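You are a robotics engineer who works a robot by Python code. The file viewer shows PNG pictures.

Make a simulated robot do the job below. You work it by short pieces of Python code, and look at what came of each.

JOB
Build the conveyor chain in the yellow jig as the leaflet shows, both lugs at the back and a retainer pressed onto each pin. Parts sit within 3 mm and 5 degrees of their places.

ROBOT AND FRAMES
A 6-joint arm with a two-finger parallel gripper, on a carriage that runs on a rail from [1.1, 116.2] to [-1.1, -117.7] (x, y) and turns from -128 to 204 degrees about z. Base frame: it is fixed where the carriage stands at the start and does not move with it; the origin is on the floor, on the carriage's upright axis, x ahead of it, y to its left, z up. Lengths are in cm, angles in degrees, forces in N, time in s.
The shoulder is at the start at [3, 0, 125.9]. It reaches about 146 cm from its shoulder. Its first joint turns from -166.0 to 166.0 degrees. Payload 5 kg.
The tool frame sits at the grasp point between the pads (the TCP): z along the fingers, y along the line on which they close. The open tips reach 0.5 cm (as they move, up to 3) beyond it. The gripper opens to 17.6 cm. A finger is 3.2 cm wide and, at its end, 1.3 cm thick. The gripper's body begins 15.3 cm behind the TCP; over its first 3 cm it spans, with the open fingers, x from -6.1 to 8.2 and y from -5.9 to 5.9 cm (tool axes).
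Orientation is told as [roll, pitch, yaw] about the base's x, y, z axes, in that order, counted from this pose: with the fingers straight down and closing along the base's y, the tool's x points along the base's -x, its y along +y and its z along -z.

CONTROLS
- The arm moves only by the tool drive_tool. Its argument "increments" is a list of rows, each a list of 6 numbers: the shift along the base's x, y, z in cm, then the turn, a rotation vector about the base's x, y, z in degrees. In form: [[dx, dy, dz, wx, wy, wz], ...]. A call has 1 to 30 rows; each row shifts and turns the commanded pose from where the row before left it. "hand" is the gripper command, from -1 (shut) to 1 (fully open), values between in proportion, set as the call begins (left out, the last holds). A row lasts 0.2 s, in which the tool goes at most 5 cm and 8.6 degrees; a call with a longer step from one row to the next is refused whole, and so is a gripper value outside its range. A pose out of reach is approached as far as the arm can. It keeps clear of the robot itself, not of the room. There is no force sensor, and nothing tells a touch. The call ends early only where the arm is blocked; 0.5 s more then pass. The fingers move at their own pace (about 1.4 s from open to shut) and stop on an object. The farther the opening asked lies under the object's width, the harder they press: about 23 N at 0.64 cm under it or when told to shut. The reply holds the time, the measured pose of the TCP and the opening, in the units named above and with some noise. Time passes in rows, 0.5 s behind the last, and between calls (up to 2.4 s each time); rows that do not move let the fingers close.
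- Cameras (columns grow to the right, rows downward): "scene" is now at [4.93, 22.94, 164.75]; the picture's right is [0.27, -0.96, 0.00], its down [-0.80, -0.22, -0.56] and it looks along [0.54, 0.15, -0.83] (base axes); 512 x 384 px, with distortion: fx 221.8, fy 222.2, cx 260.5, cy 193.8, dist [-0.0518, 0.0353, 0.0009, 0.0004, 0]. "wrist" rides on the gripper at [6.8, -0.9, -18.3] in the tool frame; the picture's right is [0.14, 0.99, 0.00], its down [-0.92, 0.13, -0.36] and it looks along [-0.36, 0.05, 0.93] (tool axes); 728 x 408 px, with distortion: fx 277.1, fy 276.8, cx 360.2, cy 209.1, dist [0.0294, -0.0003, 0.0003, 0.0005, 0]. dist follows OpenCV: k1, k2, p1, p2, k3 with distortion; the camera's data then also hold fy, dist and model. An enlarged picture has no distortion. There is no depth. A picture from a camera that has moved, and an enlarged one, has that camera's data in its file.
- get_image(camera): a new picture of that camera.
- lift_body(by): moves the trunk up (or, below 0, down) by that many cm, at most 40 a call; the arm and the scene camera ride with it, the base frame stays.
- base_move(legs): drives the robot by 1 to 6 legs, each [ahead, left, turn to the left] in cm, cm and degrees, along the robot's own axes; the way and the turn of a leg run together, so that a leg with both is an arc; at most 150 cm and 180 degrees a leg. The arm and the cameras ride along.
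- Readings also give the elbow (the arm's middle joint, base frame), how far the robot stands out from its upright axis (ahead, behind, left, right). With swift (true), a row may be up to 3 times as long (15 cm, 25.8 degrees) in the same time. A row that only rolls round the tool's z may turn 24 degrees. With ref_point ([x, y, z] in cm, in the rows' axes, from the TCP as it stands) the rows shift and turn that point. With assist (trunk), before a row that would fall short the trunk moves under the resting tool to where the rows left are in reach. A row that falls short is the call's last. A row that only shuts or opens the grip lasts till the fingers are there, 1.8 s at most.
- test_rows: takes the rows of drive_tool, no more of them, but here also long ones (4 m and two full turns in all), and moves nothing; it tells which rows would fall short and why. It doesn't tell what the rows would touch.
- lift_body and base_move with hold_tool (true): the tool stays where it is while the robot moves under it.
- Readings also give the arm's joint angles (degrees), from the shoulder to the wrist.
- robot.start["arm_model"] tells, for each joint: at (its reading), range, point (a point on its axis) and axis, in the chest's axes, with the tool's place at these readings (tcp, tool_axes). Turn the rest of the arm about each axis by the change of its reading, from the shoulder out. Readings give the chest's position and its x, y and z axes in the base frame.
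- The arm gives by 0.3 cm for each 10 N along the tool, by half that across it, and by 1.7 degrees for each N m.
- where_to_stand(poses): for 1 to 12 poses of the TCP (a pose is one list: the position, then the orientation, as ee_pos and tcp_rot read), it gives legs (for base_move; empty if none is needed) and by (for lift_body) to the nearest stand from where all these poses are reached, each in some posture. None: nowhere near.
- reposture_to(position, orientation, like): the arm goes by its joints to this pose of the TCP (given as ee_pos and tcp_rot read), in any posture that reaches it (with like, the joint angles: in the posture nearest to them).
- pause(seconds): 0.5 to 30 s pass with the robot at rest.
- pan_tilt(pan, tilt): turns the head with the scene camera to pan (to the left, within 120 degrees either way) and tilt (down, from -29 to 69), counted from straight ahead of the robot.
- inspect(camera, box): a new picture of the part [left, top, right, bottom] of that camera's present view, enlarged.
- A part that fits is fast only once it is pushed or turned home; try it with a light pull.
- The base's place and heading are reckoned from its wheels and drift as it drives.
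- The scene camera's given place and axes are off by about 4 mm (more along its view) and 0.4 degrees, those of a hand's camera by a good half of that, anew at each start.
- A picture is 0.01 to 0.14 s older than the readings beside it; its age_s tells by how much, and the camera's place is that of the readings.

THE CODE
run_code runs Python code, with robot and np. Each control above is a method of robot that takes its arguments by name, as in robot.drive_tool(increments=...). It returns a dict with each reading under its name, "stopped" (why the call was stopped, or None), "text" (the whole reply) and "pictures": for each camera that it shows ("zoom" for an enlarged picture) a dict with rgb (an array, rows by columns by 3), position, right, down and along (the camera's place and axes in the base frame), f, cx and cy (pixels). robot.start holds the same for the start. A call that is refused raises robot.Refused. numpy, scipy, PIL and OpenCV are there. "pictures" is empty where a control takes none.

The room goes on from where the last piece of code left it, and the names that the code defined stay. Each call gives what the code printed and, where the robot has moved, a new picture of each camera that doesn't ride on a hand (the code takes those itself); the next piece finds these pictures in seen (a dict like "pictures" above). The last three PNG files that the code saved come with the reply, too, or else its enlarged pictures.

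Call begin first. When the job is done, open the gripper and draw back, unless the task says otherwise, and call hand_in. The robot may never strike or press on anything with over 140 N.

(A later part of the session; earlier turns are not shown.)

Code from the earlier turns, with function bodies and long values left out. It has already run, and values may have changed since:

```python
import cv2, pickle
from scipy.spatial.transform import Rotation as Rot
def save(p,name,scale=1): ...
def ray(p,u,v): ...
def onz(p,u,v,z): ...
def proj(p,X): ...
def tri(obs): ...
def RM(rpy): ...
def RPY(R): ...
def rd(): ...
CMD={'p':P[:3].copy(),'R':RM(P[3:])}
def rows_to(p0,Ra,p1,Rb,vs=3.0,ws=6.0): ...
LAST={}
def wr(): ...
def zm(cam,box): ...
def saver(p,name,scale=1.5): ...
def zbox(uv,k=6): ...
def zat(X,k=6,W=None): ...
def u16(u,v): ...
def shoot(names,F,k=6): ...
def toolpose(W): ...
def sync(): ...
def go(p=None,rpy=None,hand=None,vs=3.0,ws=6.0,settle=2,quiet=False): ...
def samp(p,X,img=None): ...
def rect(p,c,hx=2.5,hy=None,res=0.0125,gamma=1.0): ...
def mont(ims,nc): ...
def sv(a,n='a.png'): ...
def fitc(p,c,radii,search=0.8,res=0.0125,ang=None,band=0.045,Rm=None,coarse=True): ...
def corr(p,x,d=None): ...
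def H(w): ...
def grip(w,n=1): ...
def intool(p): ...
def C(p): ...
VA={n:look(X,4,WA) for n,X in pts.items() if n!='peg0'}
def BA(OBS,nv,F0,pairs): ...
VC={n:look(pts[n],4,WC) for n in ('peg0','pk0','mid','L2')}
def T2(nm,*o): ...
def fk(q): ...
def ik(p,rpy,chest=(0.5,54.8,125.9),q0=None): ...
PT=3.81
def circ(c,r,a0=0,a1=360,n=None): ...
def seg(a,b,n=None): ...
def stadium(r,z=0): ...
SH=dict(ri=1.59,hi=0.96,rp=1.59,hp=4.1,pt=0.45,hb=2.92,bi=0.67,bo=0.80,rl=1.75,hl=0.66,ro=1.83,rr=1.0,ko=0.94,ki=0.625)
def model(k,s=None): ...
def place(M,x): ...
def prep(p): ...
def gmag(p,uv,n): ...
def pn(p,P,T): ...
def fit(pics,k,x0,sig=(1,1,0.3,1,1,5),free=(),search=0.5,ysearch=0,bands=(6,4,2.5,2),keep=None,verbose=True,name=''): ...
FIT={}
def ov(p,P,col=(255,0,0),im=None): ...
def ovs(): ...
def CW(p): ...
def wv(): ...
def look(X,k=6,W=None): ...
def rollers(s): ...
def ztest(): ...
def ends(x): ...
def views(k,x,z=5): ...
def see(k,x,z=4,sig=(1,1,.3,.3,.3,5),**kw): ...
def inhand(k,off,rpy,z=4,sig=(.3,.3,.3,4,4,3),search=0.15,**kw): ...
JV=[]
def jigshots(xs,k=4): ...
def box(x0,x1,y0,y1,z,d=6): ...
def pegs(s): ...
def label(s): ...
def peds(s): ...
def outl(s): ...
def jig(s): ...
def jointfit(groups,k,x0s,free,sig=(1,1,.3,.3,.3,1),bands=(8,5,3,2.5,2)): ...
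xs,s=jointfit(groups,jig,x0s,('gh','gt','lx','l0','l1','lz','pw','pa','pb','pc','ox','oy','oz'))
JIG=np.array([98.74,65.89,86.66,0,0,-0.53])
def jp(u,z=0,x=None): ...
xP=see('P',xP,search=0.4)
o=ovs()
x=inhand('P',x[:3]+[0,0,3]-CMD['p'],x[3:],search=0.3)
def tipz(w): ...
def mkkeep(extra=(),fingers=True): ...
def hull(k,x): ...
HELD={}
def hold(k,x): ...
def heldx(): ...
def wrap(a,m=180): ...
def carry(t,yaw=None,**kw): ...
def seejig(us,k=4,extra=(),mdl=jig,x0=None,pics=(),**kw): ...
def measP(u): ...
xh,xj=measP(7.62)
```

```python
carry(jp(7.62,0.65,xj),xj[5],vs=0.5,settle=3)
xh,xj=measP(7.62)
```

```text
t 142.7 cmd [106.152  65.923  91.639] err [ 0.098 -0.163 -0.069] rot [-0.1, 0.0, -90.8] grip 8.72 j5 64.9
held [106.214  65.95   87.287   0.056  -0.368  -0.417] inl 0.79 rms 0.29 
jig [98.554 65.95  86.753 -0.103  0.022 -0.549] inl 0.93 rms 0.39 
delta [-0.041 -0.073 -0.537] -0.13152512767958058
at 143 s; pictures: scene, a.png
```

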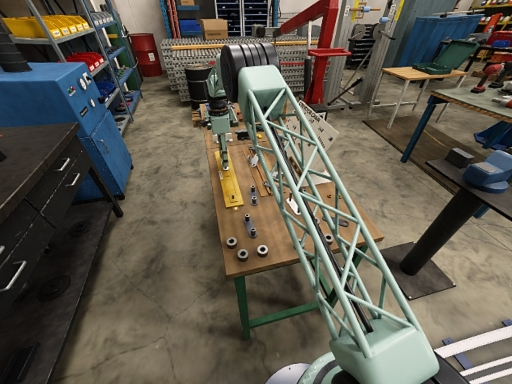

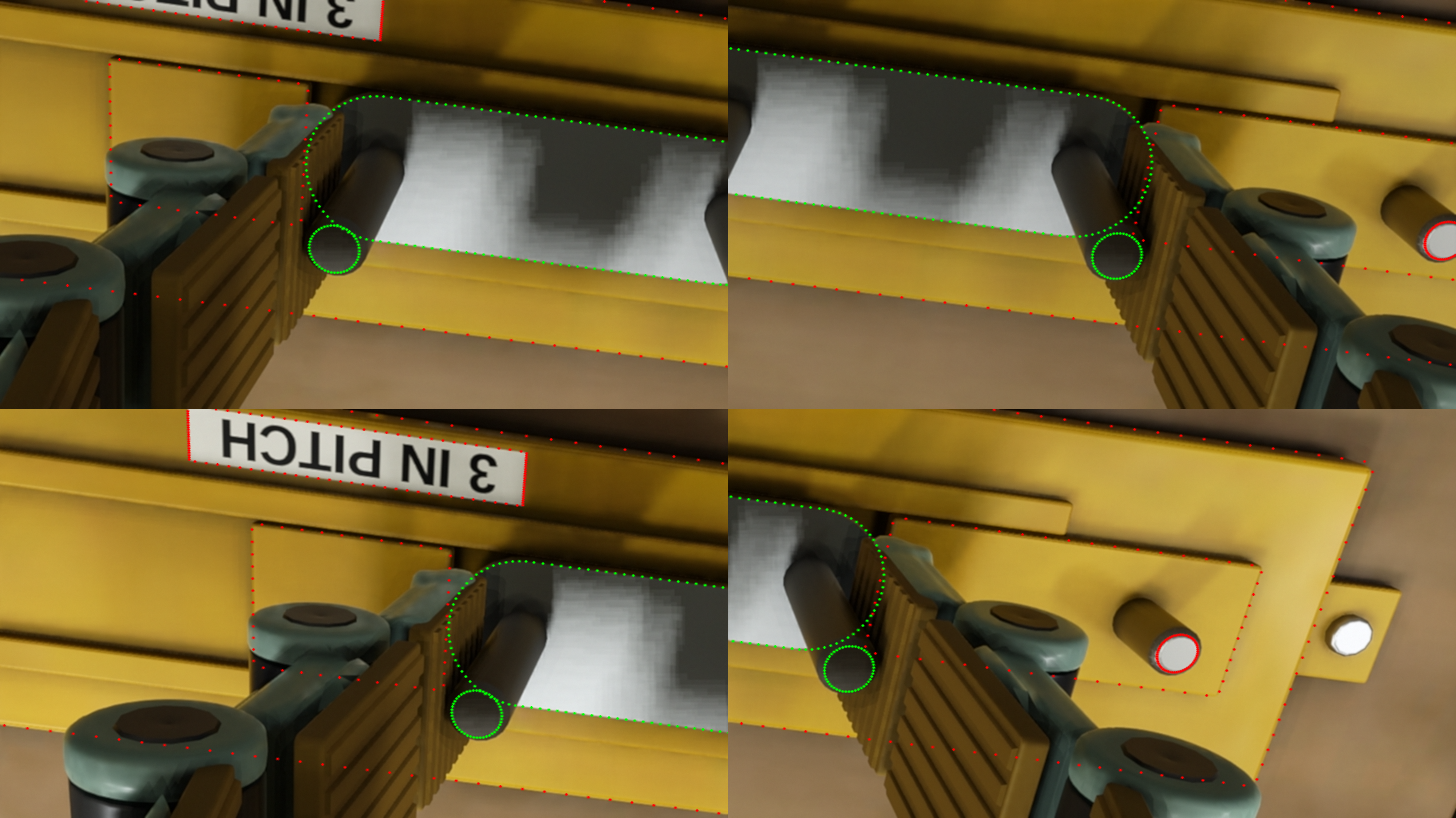

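```python
carry(jp(7.62,0.3,xj),xj[5],vs=0.3,settle=3)
xh,xj=measP(7.62)
carry(jp(7.62,-0.1,xj),xj[5],vs=0.3,settle=3)
xh,xj=measP(7.62)
```

```text
t 143.5 cmd [106.111  65.851  91.402] err [ 0.019 -0.211  0.068] rot [-0.1, 0.2, -91.3] grip 8.72 j5 64.6
held [106.061  65.896  86.888   0.274  -1.048  -0.776] inl 0.67 rms 0.37 
jig [98.614 65.954 86.615 -0.08   0.031 -0.547] inl 0.93 rms 0.38 
delta [ 0.173 -0.014 -0.276] 0.22873358819234113
t 144.6 cmd [106.285  65.837  91.026] err [-0.035 -0.237  0.194] rot [-0.1, 0.2, -90.8] grip 8.72 j5 64.7
held [106.19   65.92   85.968   2.134  -1.181  -0.247] inl 0.65 rms 0.35 
jig [98.67  65.992 86.414 -0.074  0.023 -0.535] inl 0.93 rms 0.38 
delta [0.1   0.001 0.443] -0.2881983359380911
at 145 s; pictures: scene, a.png
```

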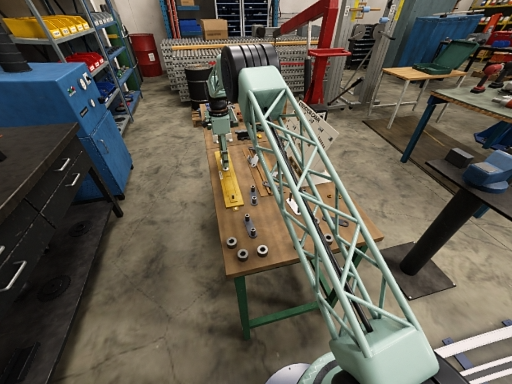

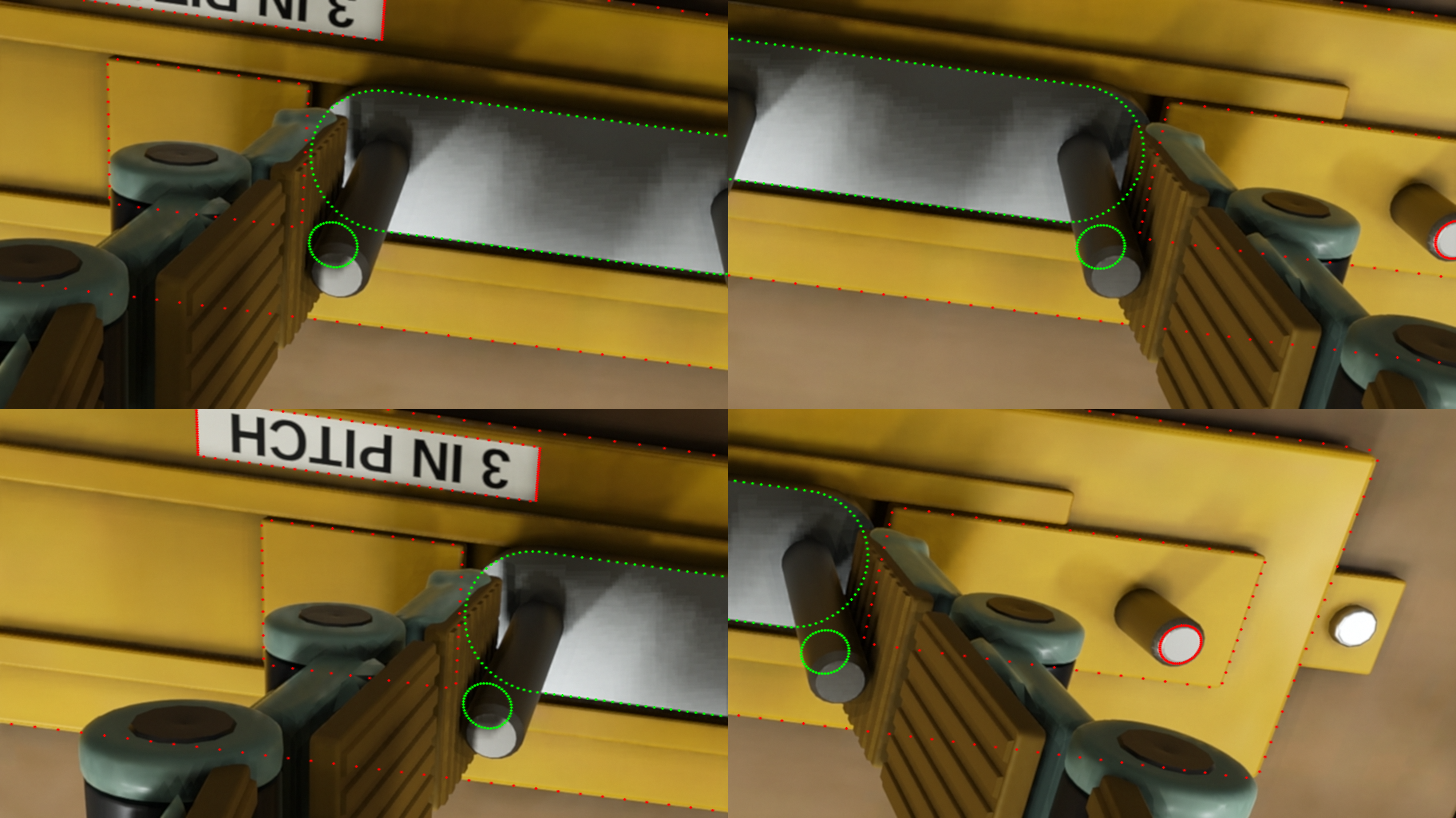

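```python
xh=heldx(); pics=views('P',xh,5)
best=None
for rl in (2,4,6,8):
    x=fit(pics,'P',[106.25,66.05,86.7,rl,0,-0.5],sig=(.3,.3,.3,4,2,2),search=0.3,bands=(10,6,4,2.5,2),name='held')
    if best is None or FIT['q']>best[0]: best=(FIT['q'],x,ovs())
xh=best[1]; print(jp(7.62,0,xj),LAST['r']['grip_width'])
sv(mont(best[2]+[p['rgb'] for p in pics],2))
```

```text
held [106.285  65.964  86.144   3.314  -2.706   0.175] inl 0.59 rms 0.47 
held [106.121  66.054  86.474   5.901   0.356  -0.611] inl 0.56 rms 0.33 
held [106.333  66.111  86.697   7.412  -0.153  -0.512] inl 0.84 rms 0.33 
held [106.33   66.111  86.696   7.419  -0.117  -0.526] inl 0.83 rms 0.30 
[106.29   65.921  86.411] 8.72
at 145 s; pictures: a.png
```

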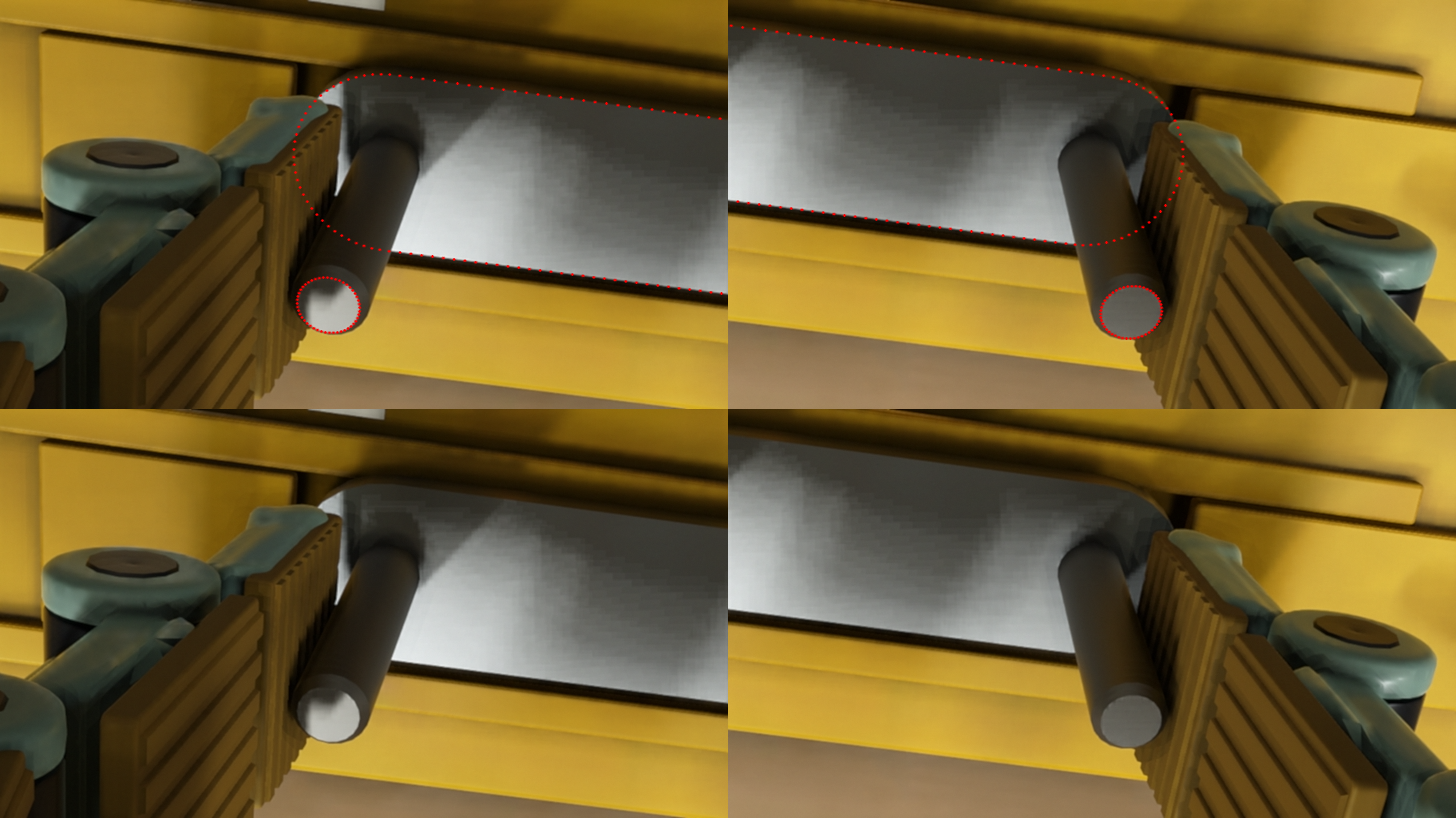

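```python
hold('P',xh)
go(CMD['p']+[0,0,1.5],vs=0.5,settle=2)
xh=heldx(); xh=fit(views('P',xh,4),'P',xh,sig=(.3,.3,.3,4,2,2),search=0.3,bands=(10,6,4,2.5,2),name='held'); hold('P',xh)
def level(t,yaw,**kw):
    Rw=Rot.from_euler('z',heldx()[5]+wrap(yaw-heldx()[5]),degrees=True).as_matrix()@HELD['R'].T
    e=RPY(Rw); e[2]=CMD['e'][2]+wrap(e[2]-CMD['e'][2],360)
    return go(np.array(t)-Rw@HELD['p'],e,**kw)
level(jp(7.62,1.8),JIG[5],vs=0.5,ws=2,settle=3)
import matplotlib
```

```text
t 145.8 cmd [106.285  65.837  92.526] err [-0.105 -0.167 -0.026] rot [-0.1, 0.1, -90.7] grip 8.72 j5 65.4
held [106.343  66.121  88.184   7.56   -0.314  -0.318] inl 0.84 rms 0.32 
t 147.2 cmd [106.329  66.109  92.802] err [-0.129 -0.179  0.028] rot [-0.2, -7.7, -91.1] grip 8.72 j5 68.3
Traceback (most recent call last):
  File "code44", line 10, in <module>
    import matplotlib
ModuleNotFoundError: No module named 'matplotlib'
at 147 s; pictures: scene, 449_zoom.png, 450_zoom.png
```

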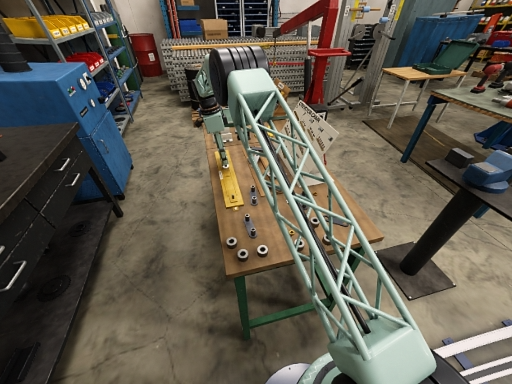

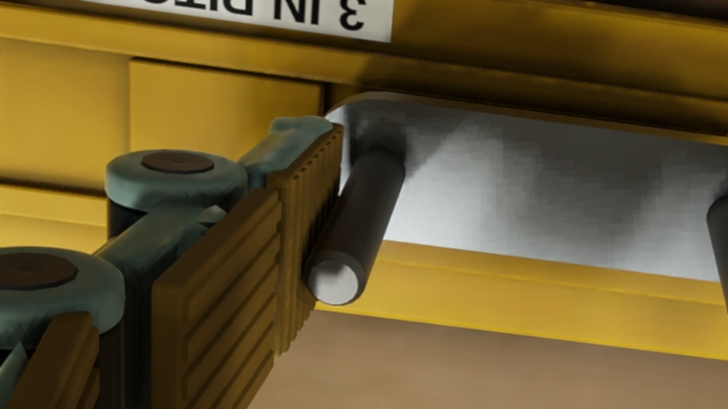

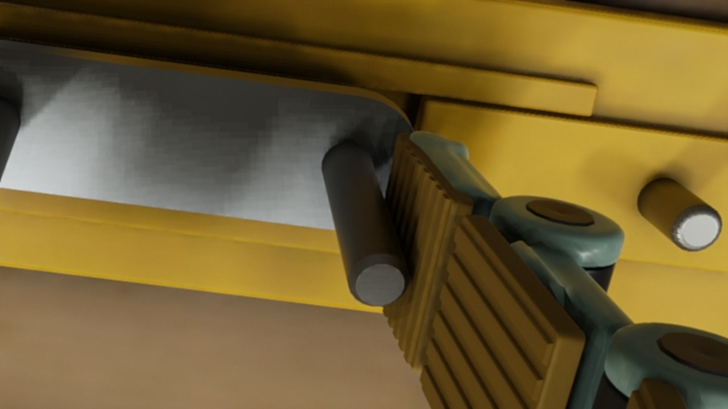

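```python
def jrect(p,x,u,z,hu=1.5,hv=3,res=0.01):
    us=np.arange(u-hu,u+hu,res); vs=np.arange(-hv,hv,res)+res/2
    U,V=np.meshgrid(us,vs,indexing='ij'); P,_=place(np.c_[U.ravel(),V.ravel(),np.full(U.size,z),np.zeros((U.size,3))],x)
    uv=proj(p,P).astype(np.float32).reshape(*U.shape,2); im=cv2.remap(p['rgb'],uv[...,0],uv[...,1],cv2.INTER_CUBIC)
    im=np.clip((im.astype(float)-40)*1.4,0,255).astype(np.uint8)
    for v in(-2.3,-1.7,0,1.7,2.3): im[::12,int(round((v+hv)/res))]=(255,0,0); im[1::12,int(round((v+hv)/res))]=(255,0,0)
    return im
ims=[jrect(JV[1][4],xs[1],8,0.09),jrect(JV[1][5],xs[1],16,0.09),jrect(JV[0][2],xs[0],-7,0.09),jrect(JV[0][1],xs[0],-16,0.09),jrect(VC['pk0'],xs[4],-12,0.09),jrect(VC['peg0'],xs[4],-16,0.09),jrect(VA['pk1'],xs[3],8,0.09),jrect(VA['pk1'],xs[3],16,0.09)]
sv(mont(ims,2))
```

```text
at 147 s; pictures: a.png
```

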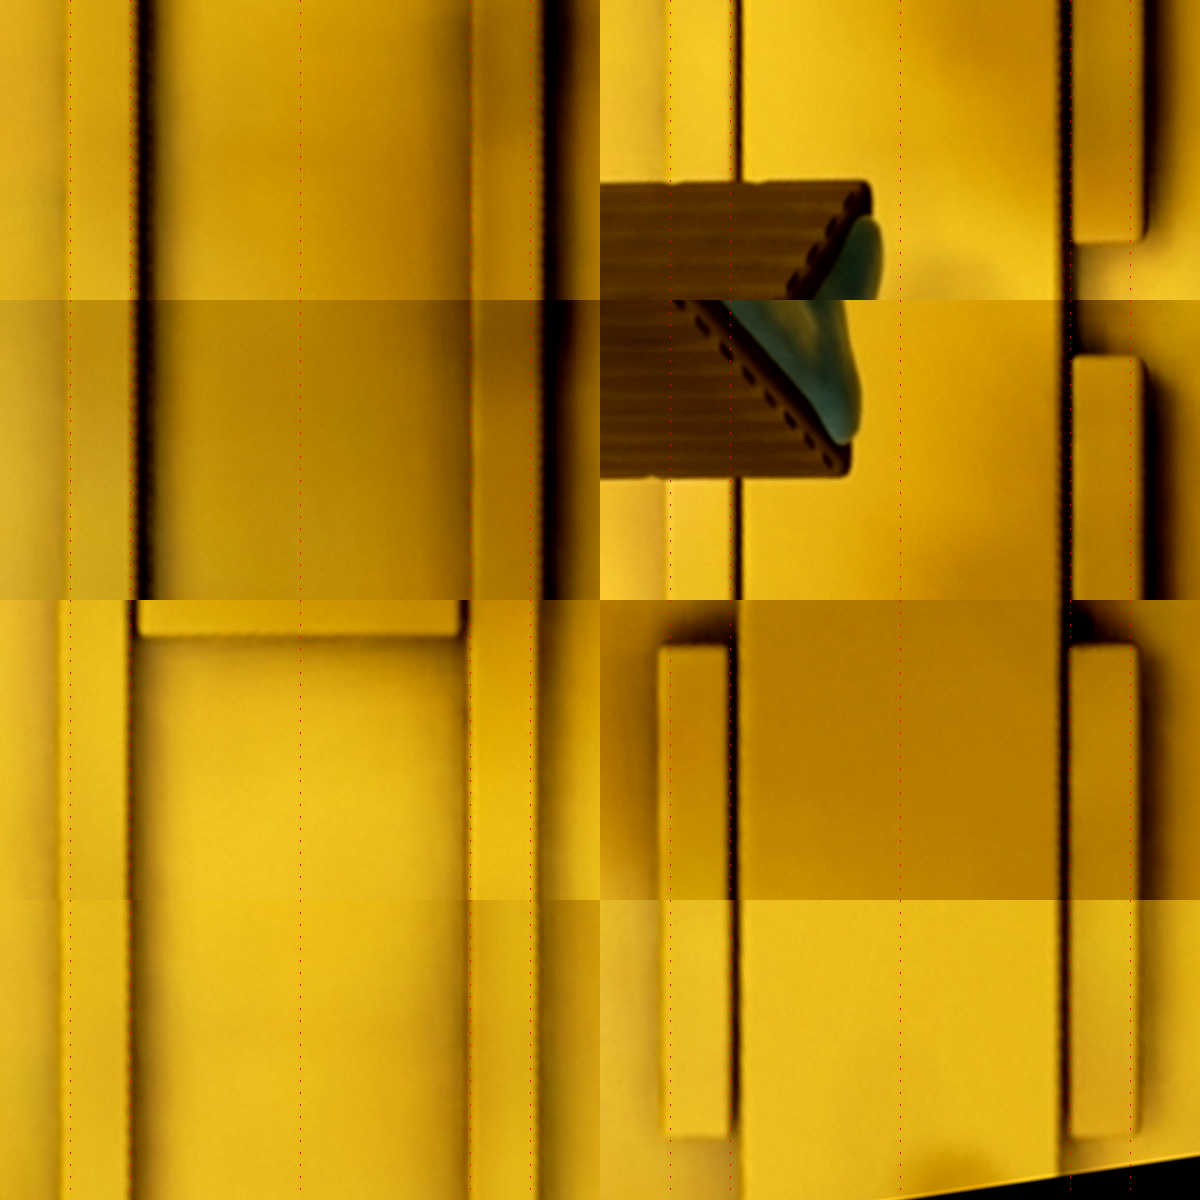

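```python
def measP(u):
    xh=heldx(); pics=views('P',xh,4)
    xh=fit(pics,'P',xh,sig=(.3,.3,.3,4,2,2),search=0.15,bands=(8,5,3,2),verbose=False); q=FIT['q']; Ph=FIT['last'][1]
    if q>0.72: hold('P',xh)
    xj=seejig([0,np.sign(u)*18],extra=hull('P',xh),pics=pics,verbose=False)
    sv(mont([ov(p,Ph,(0,255,0),im) for p,im in zip(FIT['last'][0],ovs())],2))
    print('  delta',jp(u,0,xj)-xh[:3],'dyaw %.2f'%wrap(xj[5]-xh[5]),'tilt',xh[3:5],'q %.2f %.2f'%(q,FIT['q']),'jig',xj[:3]); return xh,xj
xh,xj=measP(7.62)
level(jp(7.62,0.6,xj),xj[5],vs=0.5,settle=4)
for i in range(4):
    xh,xj=measP(7.62); d=jp(7.62,0,xj)-xh[:3]
    if np.abs(d[:2]).max()<0.03 and abs(wrap(xj[5]-xh[5]))<0.25: break
    go(CMD['p']+[d[0],d[1],0],CMD['e']+[0,0,wrap(xj[5]-xh[5])],settle=3)
```

```text
delta [-0.012  0.115 -1.779] dyaw 0.32 tilt [-0.139 -0.098] q 0.87 0.81 jig [98.731 66.023 86.715]
t 148.7 cmd [106.324  66.215  91.624] err [ 0.046 -0.005 -0.004] rot [-0.2, -7.7, -90.7] grip 8.72 j5 67.6
  delta [-0.131 -0.103 -0.604] dyaw -0.31 tilt [-0.105 -0.334] q 0.85 0.84 jig [98.627 65.912 86.711]
t 149.6 cmd [106.193  66.113  91.624] err [-0.023 -0.193  0.016] rot [-0.2, -7.5, -91.2] grip 8.72 j5 67.5
  delta [ 0.017  0.075 -0.621] dyaw 0.26 tilt [-0.077 -0.189] q 0.87 0.83 jig [98.632 65.971 86.69 ]
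t 150.6 cmd [106.21   66.188  91.624] err [-0.03  -0.148  0.056] rot [-0.1, -7.6, -90.6] grip 8.72 j5 67.4
  delta [ 0.032 -0.056 -0.596] dyaw -0.25 tilt [-0.017 -0.268] q 0.87 0.84 jig [98.671 65.94  86.711]
t 151.5 cmd [106.242  66.132  91.624] err [-0.052 -0.112  0.076] rot [-0.3, -7.5, -91.1] grip 8.72 j5 67.5
  delta [ 0.022 -0.041 -0.615] dyaw 0.28 tilt [-0.085 -0.216] q 0.85 0.83 jig [98.687 65.876 86.695]
t 152.4 cmd [106.264  66.091  91.624] err [ 0.046 -0.201  0.116] rot [-0.3, -7.6, -90.6] grip 8.72 j5 67.5
at 152 s; pictures: scene, a.png
```

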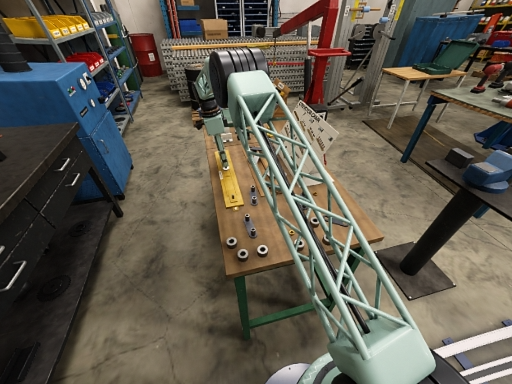

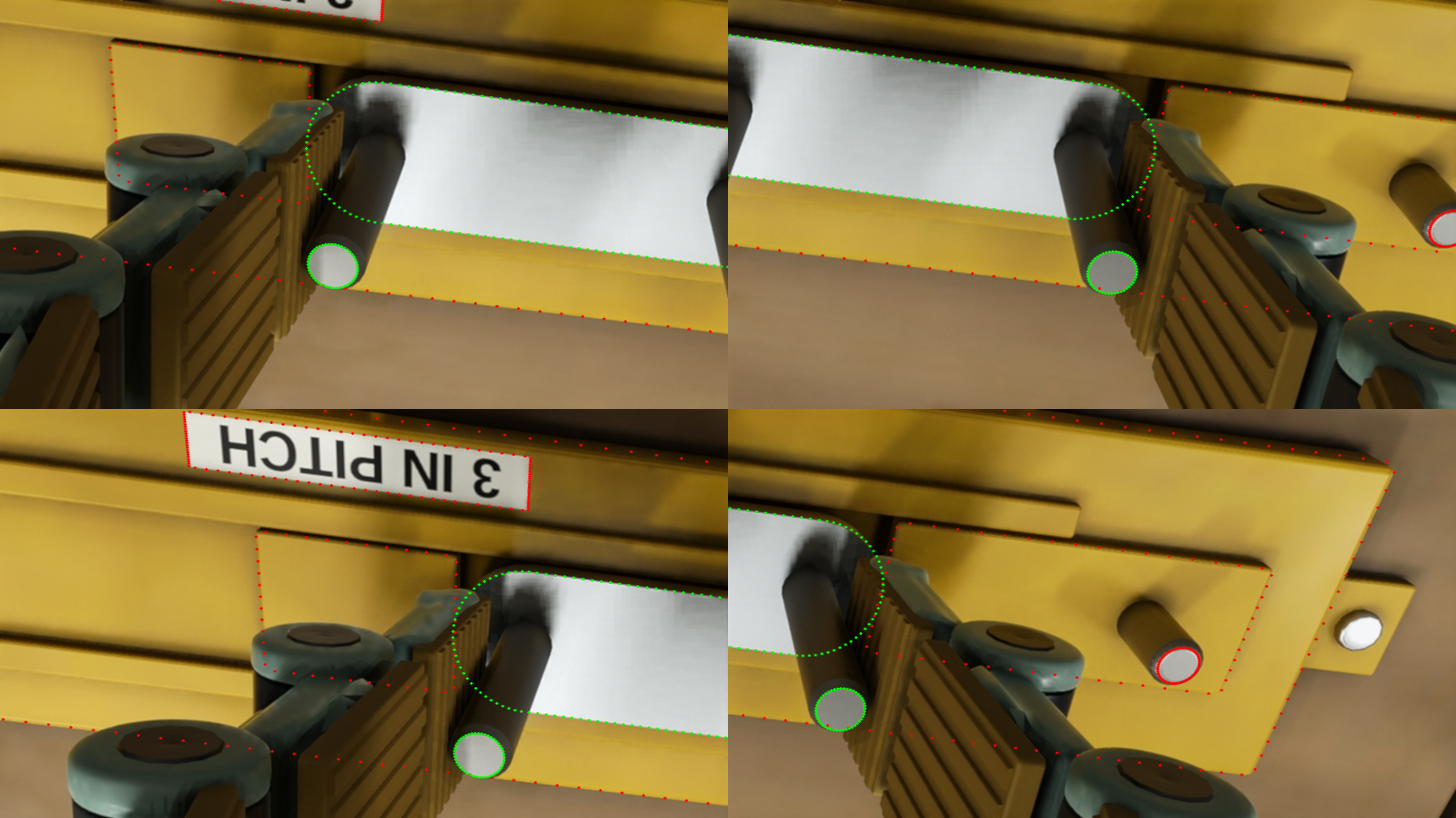

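```python
def align(meas,tol=0.03,ytol=0.3,n=6,gain=0.55):
    for i in range(n):
        d,dy=meas()
        if np.abs(d[:2]).max()<tol and abs(dy)<ytol: return d,dy
        if i==n-1: break
        c=np.where(np.abs(d[:2])>0.2,d[:2]-np.sign(d[:2])*0.09,d[:2]*gain); c[np.abs(d[:2])<tol*0.5]=0
        cy=0 if abs(dy)<ytol*0.7 else (dy*gain if abs(dy)<0.6 else dy-np.sign(dy)*0.27)
        go(CMD['p']+[c[0],c[1],0],CMD['e']+[0,0,cy],settle=3,quiet=True); print('  moved',c,round(cy,2))
    print('not converged'); return d,dy
def mP(u):
    def m():
        global xh,xj
        xh,xj=measP(u); return jp(u,0,xj)-xh[:3],wrap(xj[5]-xh[5])
    return m
d,dy=align(mP(7.62))
```

```text
delta [-0.049  0.086 -0.643] dyaw -0.22 tilt [-0.086 -0.223] q 0.86 0.80 jig [98.641 65.966 86.659]
  moved [-0.027  0.047] -0.12
  delta [ 0.039  0.058 -0.58 ] dyaw -0.23 tilt [-0.093 -0.23 ] q 0.86 0.81 jig [98.702 65.987 86.725]
  moved [0.021 0.032] -0.12
  delta [-0.023 -0.043 -0.563] dyaw 0.24 tilt [-0.096 -0.198] q 0.85 0.82 jig [98.657 65.928 86.753]
  moved [-0.013 -0.024] 0.13
  delta [-0.01  -0.044 -0.593] dyaw 0.29 tilt [-0.094 -0.1  ] q 0.86 0.83 jig [98.649 65.901 86.723]
  moved [ 0.    -0.024] 0.16
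  delta [-0.037 -0.044 -0.63 ] dyaw -0.31 tilt [-0.131 -0.333] q 0.87 0.84 jig [98.642 65.886 86.684]
  moved [-0.021 -0.024] -0.17
  delta [ 0.031 -0.01  -0.6  ] dyaw -0.26 tilt [-0.125 -0.221] q 0.85 0.83 jig [98.681 65.895 86.714]
not converged
at 157 s; pictures: scene, a.png
```

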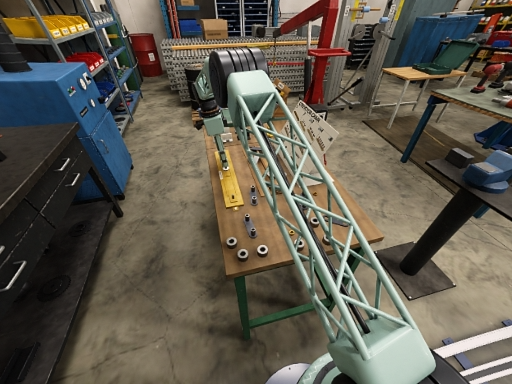

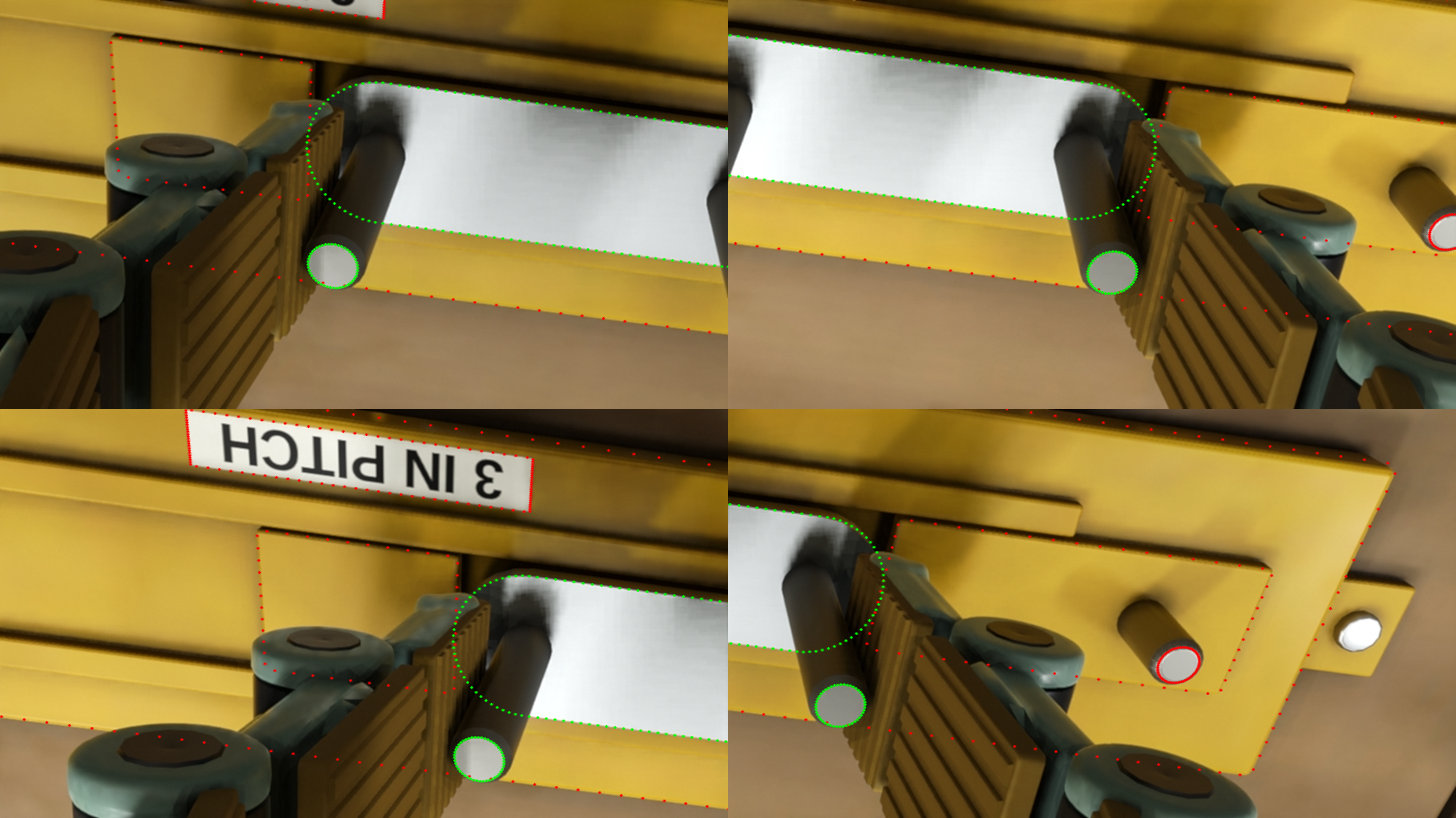

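```python
go(CMD['p']+[0,0,-0.35],settle=3); xh,xj=measP(7.62)
if abs(xh[3])<1 and FIT['q']>0.7:
    go(CMD['p']+[0,0,-0.3],settle=3); xh,xj=measP(7.62)
```

```text
t 158.0 cmd [106.225  66.098  91.274] err [-0.005 -0.028  0.016] rot [-0.2, -7.3, -90.7] grip 8.72 j5 67.1
  delta [ 0.045 -0.009 -0.228] dyaw -0.17 tilt [-0.065 -0.16 ] q 0.84 0.82 jig [98.692 65.895 86.726]
t 159.0 cmd [106.225  66.098  90.974] err [-0.135 -0.148  0.186] rot [-0.2, -7.3, -90.8] grip 8.72 j5 67.0
  delta [ 0.039 -0.013 -0.081] dyaw -0.12 tilt [-0.071 -0.16 ] q 0.86 0.85 jig [98.68  65.89  86.612]
at 159 s; pictures: scene, a.png
```

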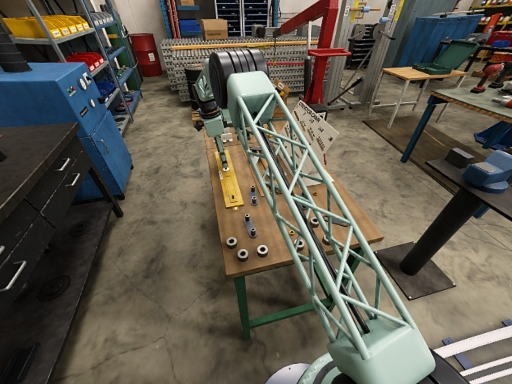

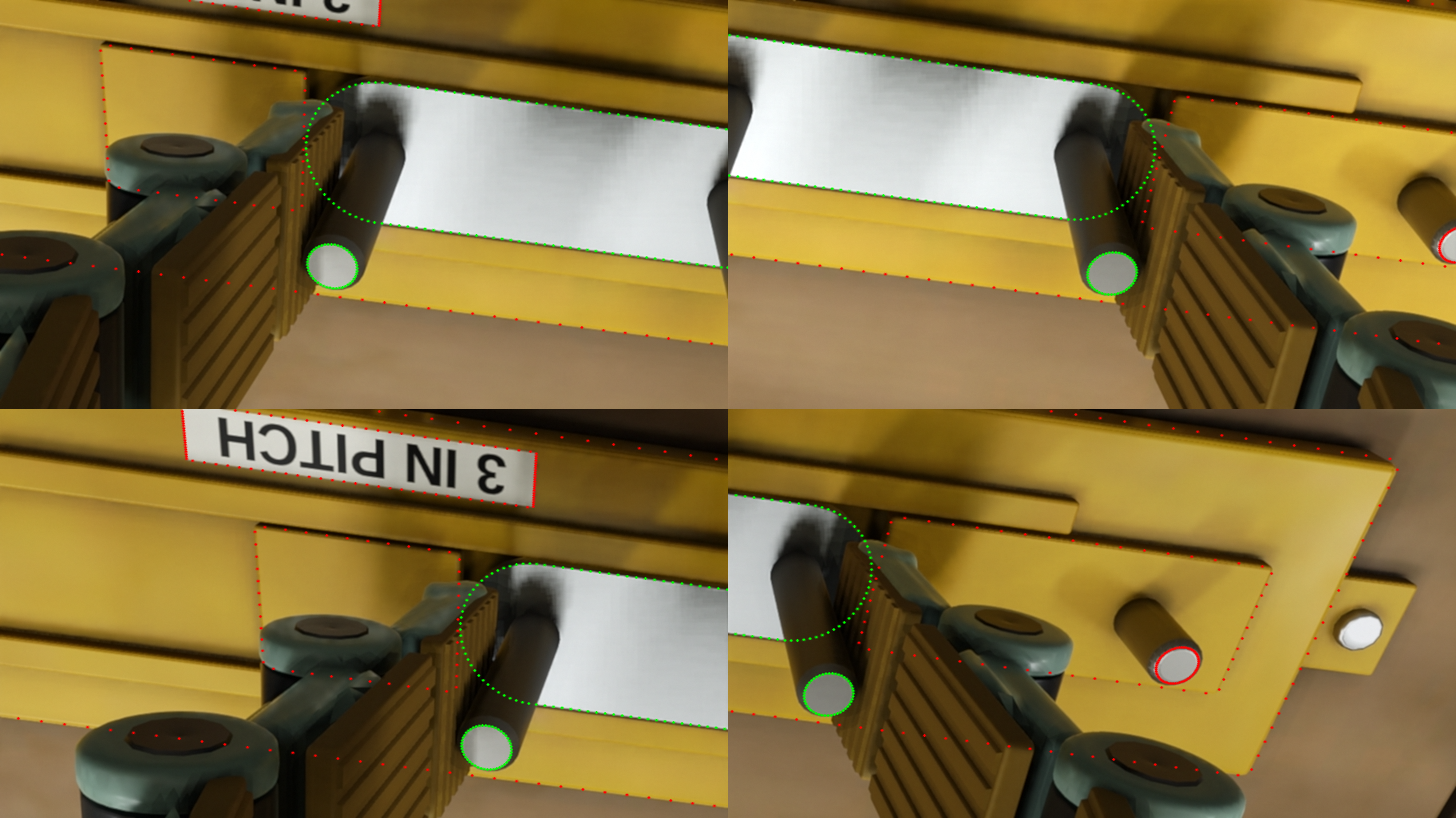

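```python
go(CMD['p']+[0,0,0.08],settle=1,quiet=True)
print(grip(10.2,3))
go(CMD['p']+[0,0.5,5],vs=1,settle=3)
pics=views('P',np.r_[jp(7.62,.08),0,0,-.5],4)
x=fit(pics,'P',np.r_[jp(7.62,.08),0,0,-.5],sig=(.3,.3,.3,3,3,2),search=0.3); o=ovs()
xj=seejig([0,18],extra=hull('P',x),pics=pics); print('in jig',x[:3]-jp(7.62,0,xj))
go(CMD['p']+[-3,0,5],[0,0,-90],vs=2,settle=0,quiet=True)
go([69,41,98],[0,0,-80],hand=H(10.4),settle=4)
W=wv(); z=look([69,40,87],3,W); sv(mont(o+[z['rgb'],W['rgb']],2))
```

```text
10.25
t 162.6 cmd [106.225  66.598  96.054] err [ 0.085 -0.078  0.026] rot [-0.2, -7.3, -90.8] grip 10.25 j5 70.9
P [106.278  65.808  86.777  -0.095   0.064  -0.608] inl 0.93 rms 0.28 
jig [98.681 65.888 86.712 -0.131  0.17  -0.642] inl 0.75 rms 0.38 
in jig [-0.022  0.006  0.088]
t 167.6 cmd [69. 41. 98.] err [-0.05  0.04  0.1 ] rot [0.2, -0.1, -80.2] grip 10.37 j5 34.8
at 168 s; pictures: scene, a.png
```

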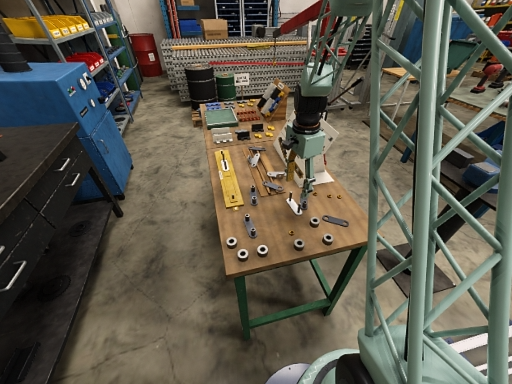

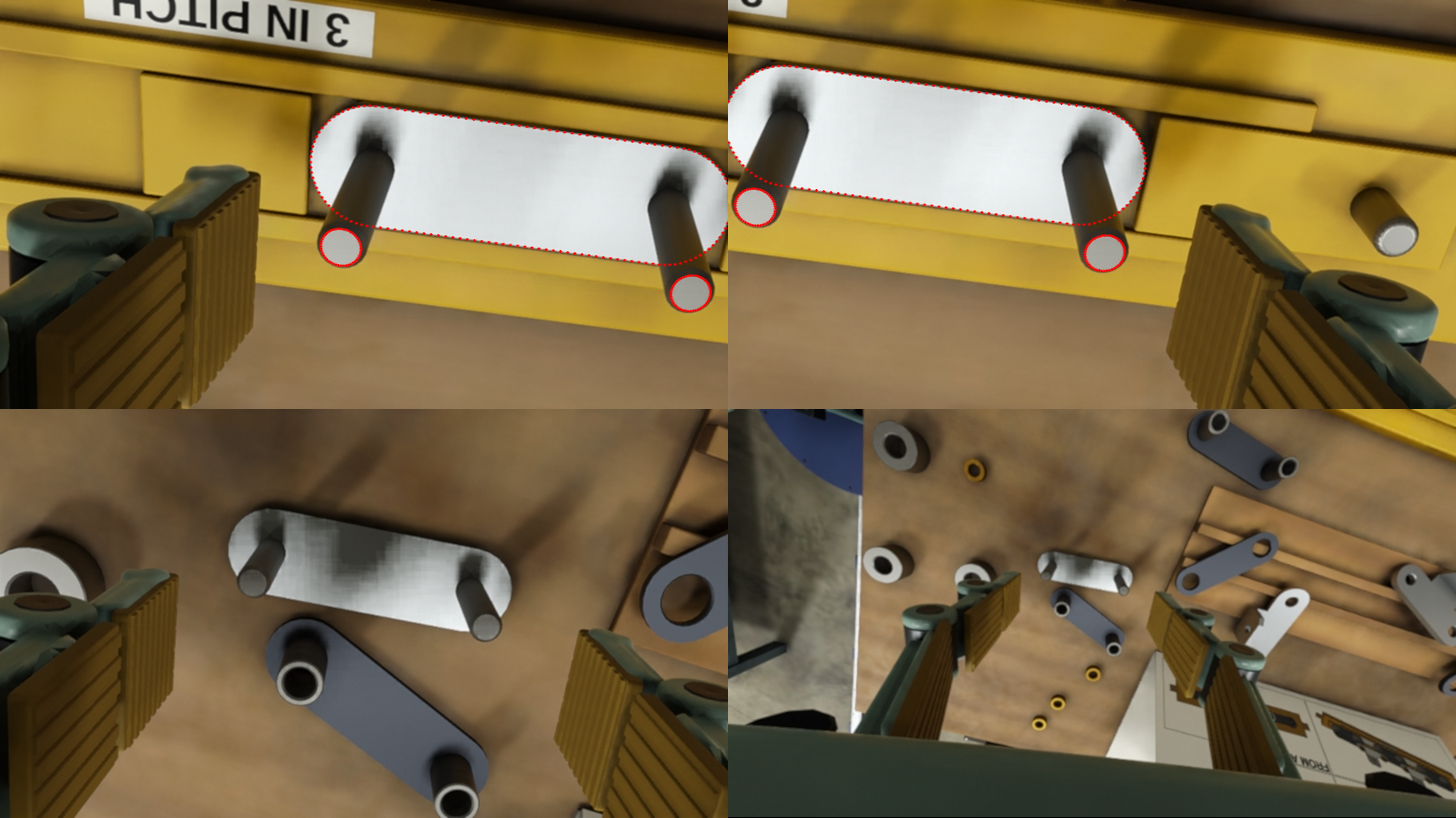

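```python
def from2(p,a,b,z,dz):
    A=onz(p,*a,z+dz);B=onz(p,*b,z+dz); d=B-A; print('len',np.linalg.norm(d))
    return np.r_[(A+B)[:2]/2,z,0,0,np.degrees(np.arctan2(d[1],d[0]))]
xP=from2(z,(252,174),(487,218),85.55,5.115); print(xP)
xB1=from2(z,(300,272),(456,393),85.55,2.92); print(xB1)
xP=see('P',xP,ysearch=2)
assert FIT['q']>0.75
go([xP[0],xP[1],xP[2]+4.2],[0,0,xP[5]-90],vs=1.5,settle=3)
xP=see('P',xP,search=0.4); o=ovs()
go([xP[0],xP[1],xP[2]+4.2],[0,0,xP[5]-90],settle=2)
print(grip(7.6,3))
x=inhand('P',xP[:3]-CMD['p'],xP[3:],search=0.3); hold('P',x)
go(CMD['p']+[0,0,7],vs=1.5,settle=0)
carry(jp(-7.62,8),JIG[5],vs=2.5,ws=4)
carry(jp(-7.62,1.4),JIG[5],vs=1.5,settle=4)
xh,xj=measP(-7.62)
```

```text
len 7.669750610192411
[68.891 41.194 85.55   0.     0.     6.761]
len 7.5732213106617285
[ 70.955  35.774  85.55    0.      0.    -22.607]
P [68.875 41.2   85.548  0.012  0.083  6.567] inl 0.94 rms 0.31 
t 169.5 cmd [68.875 41.2   89.748] err [-0.025 -0.15   0.082] rot [0.0, 0.0, -83.4] grip 10.37 j5 26.4
P [68.875 41.288 85.529  0.037  0.024  6.623] inl 0.85 rms 0.32 
t 170.2 cmd [68.875 41.288 89.729] err [-0.065 -0.218  0.101] rot [0.0, -0.1, -83.4] grip 10.37 j5 26.4
8.74
 in hand [ 0.064  0.002 -4.208] [-0.046 -0.337  6.679] q 0.81
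t 172.8 cmd [68.875 41.288 96.729] err [-0.135  0.012  0.031] rot [0.0, -0.1, -83.4] grip 8.74 j5 33.4
t 176.3 cmd [91.057 65.966 98.868] err [ 0.183 -0.206  0.052] rot [0.0, 0.1, -90.7] grip 8.74 j5 52.8
t 178.2 cmd [91.057 65.966 92.268] err [ 0.083 -0.166  0.022] rot [0.0, 0.1, -90.6] grip 8.74 j5 47.4
  delta [-0.032  0.071 -1.426] dyaw 0.03 tilt [ 0.125 -0.221] q 0.80 0.90 jig [98.697 65.981 86.635]
at 178 s; pictures: scene, a.png
```

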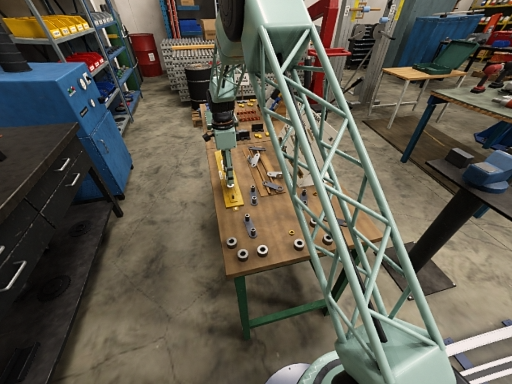

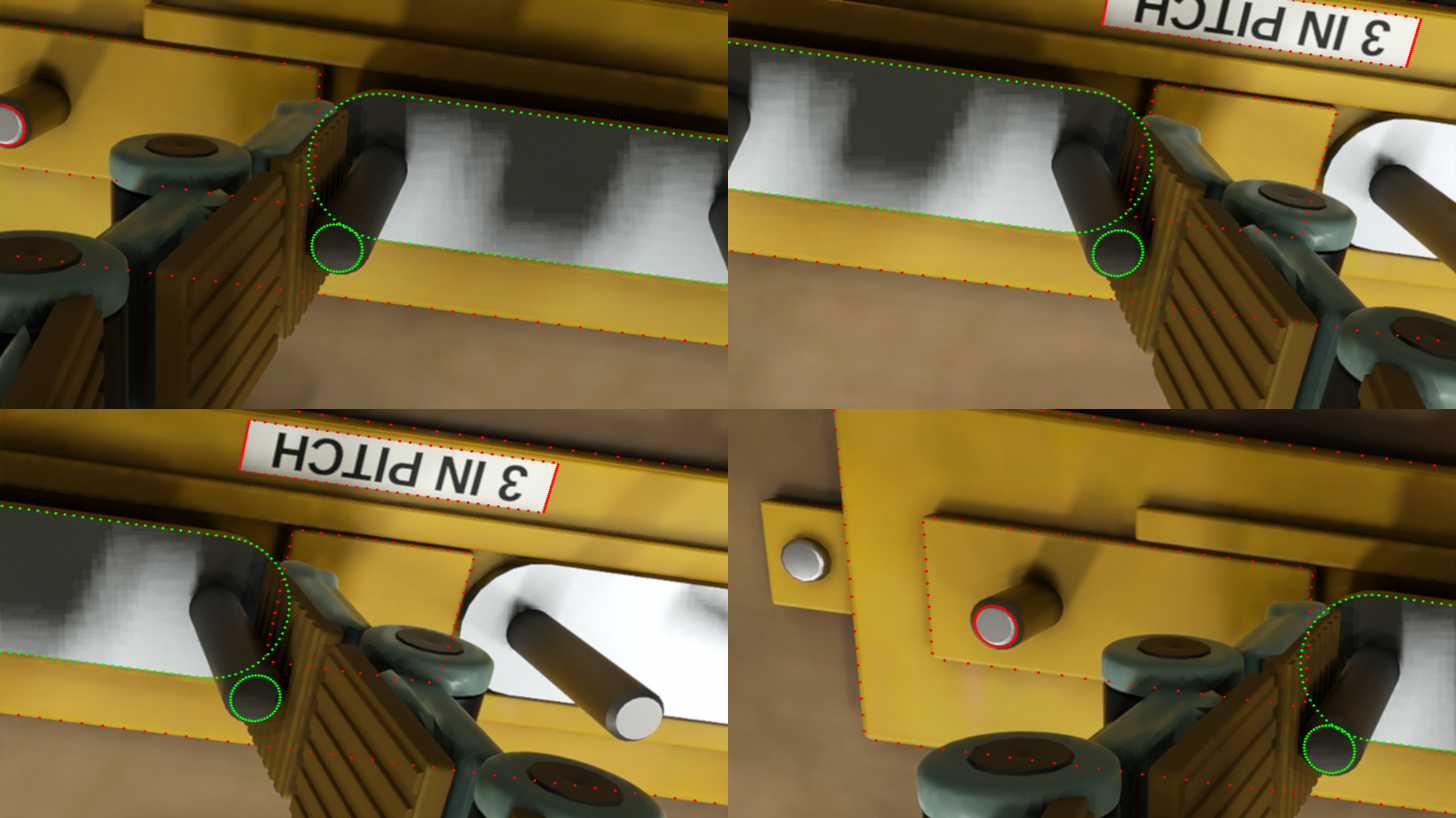

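```python
go(CMD['p']+[-0.02,0.04,-0.83],vs=0.5,settle=3)
d,dy=align(mP(-7.62),tol=0.035,ytol=0.35,n=8)
if np.abs(d[:2]).max()<0.045:
    go(CMD['p']+[0,0,d[2]+0.27],settle=3); xh,xj=measP(-7.62)
    if abs(xh[3])<1 and FIT['q']>0.7:
        go(CMD['p']+[0,0,-0.28],settle=3); xh,xj=measP(-7.62)
```

```text
t 179.3 cmd [91.037 66.006 91.438] err [ 0.063 -0.256  0.032] rot [0.0, 0.1, -90.7] grip 8.74 j5 46.7
  delta [-0.021  0.176 -0.555] dyaw 0.08 tilt [-0.313 -0.022] q 0.77 0.91 jig [98.673 66.121 86.689]
  moved [-0.012  0.097] 0
  delta [-0.046  0.061 -0.552] dyaw 0.12 tilt [-0.256  0.047] q 0.74 0.91 jig [98.634 66.11  86.707]
  moved [-0.025  0.033] 0
  delta [ 0.045  0.034 -0.58 ] dyaw 0.13 tilt [-0.305 -0.05 ] q 0.76 0.91 jig [98.706 66.115 86.68 ]
  moved [0.025 0.019] 0
  delta [ 0.007 -0.056 -0.494] dyaw 0.09 tilt [-0.29  -0.113] q 0.78 0.89 jig [98.698 66.032 86.745]
  moved [ 0.    -0.031] 0
  delta [ 0.006 -0.056 -0.499] dyaw 0.08 tilt [-0.296 -0.147] q 0.79 0.90 jig [98.699 66.001 86.739]
  moved [ 0.    -0.031] 0
  delta [ 0.009 -0.056 -0.495] dyaw 0.10 tilt [-0.29  -0.114] q 0.79 0.90 jig [98.7   65.971 86.739]
  moved [ 0.    -0.031] 0
  delta [ 0.029  0.02  -0.477] dyaw 0.12 tilt [-0.134  0.021] q 0.78 0.90 jig [98.71  66.01  86.775]
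t 185.6 cmd [91.025 66.063 91.232] err [-0.095 -0.243 -0.042] rot [0.0, 0.1, -90.6] grip 8.74 j5 46.5
  delta [ 0.04   0.023 -0.303] dyaw 0.14 tilt [-0.039  0.12 ] q 0.78 0.91 jig [98.712 66.043 86.733]
t 186.5 cmd [91.025 66.063 90.952] err [-0.005 -0.263  0.058] rot [0.0, 0.1, -90.6] grip 8.74 j5 46.3
  delta [ 0.028  0.023 -0.115] dyaw 0.10 tilt [-0.022 -0.099] q 0.81 0.91 jig [98.713 66.023 86.637]
at 187 s; pictures: scene, a.png
```

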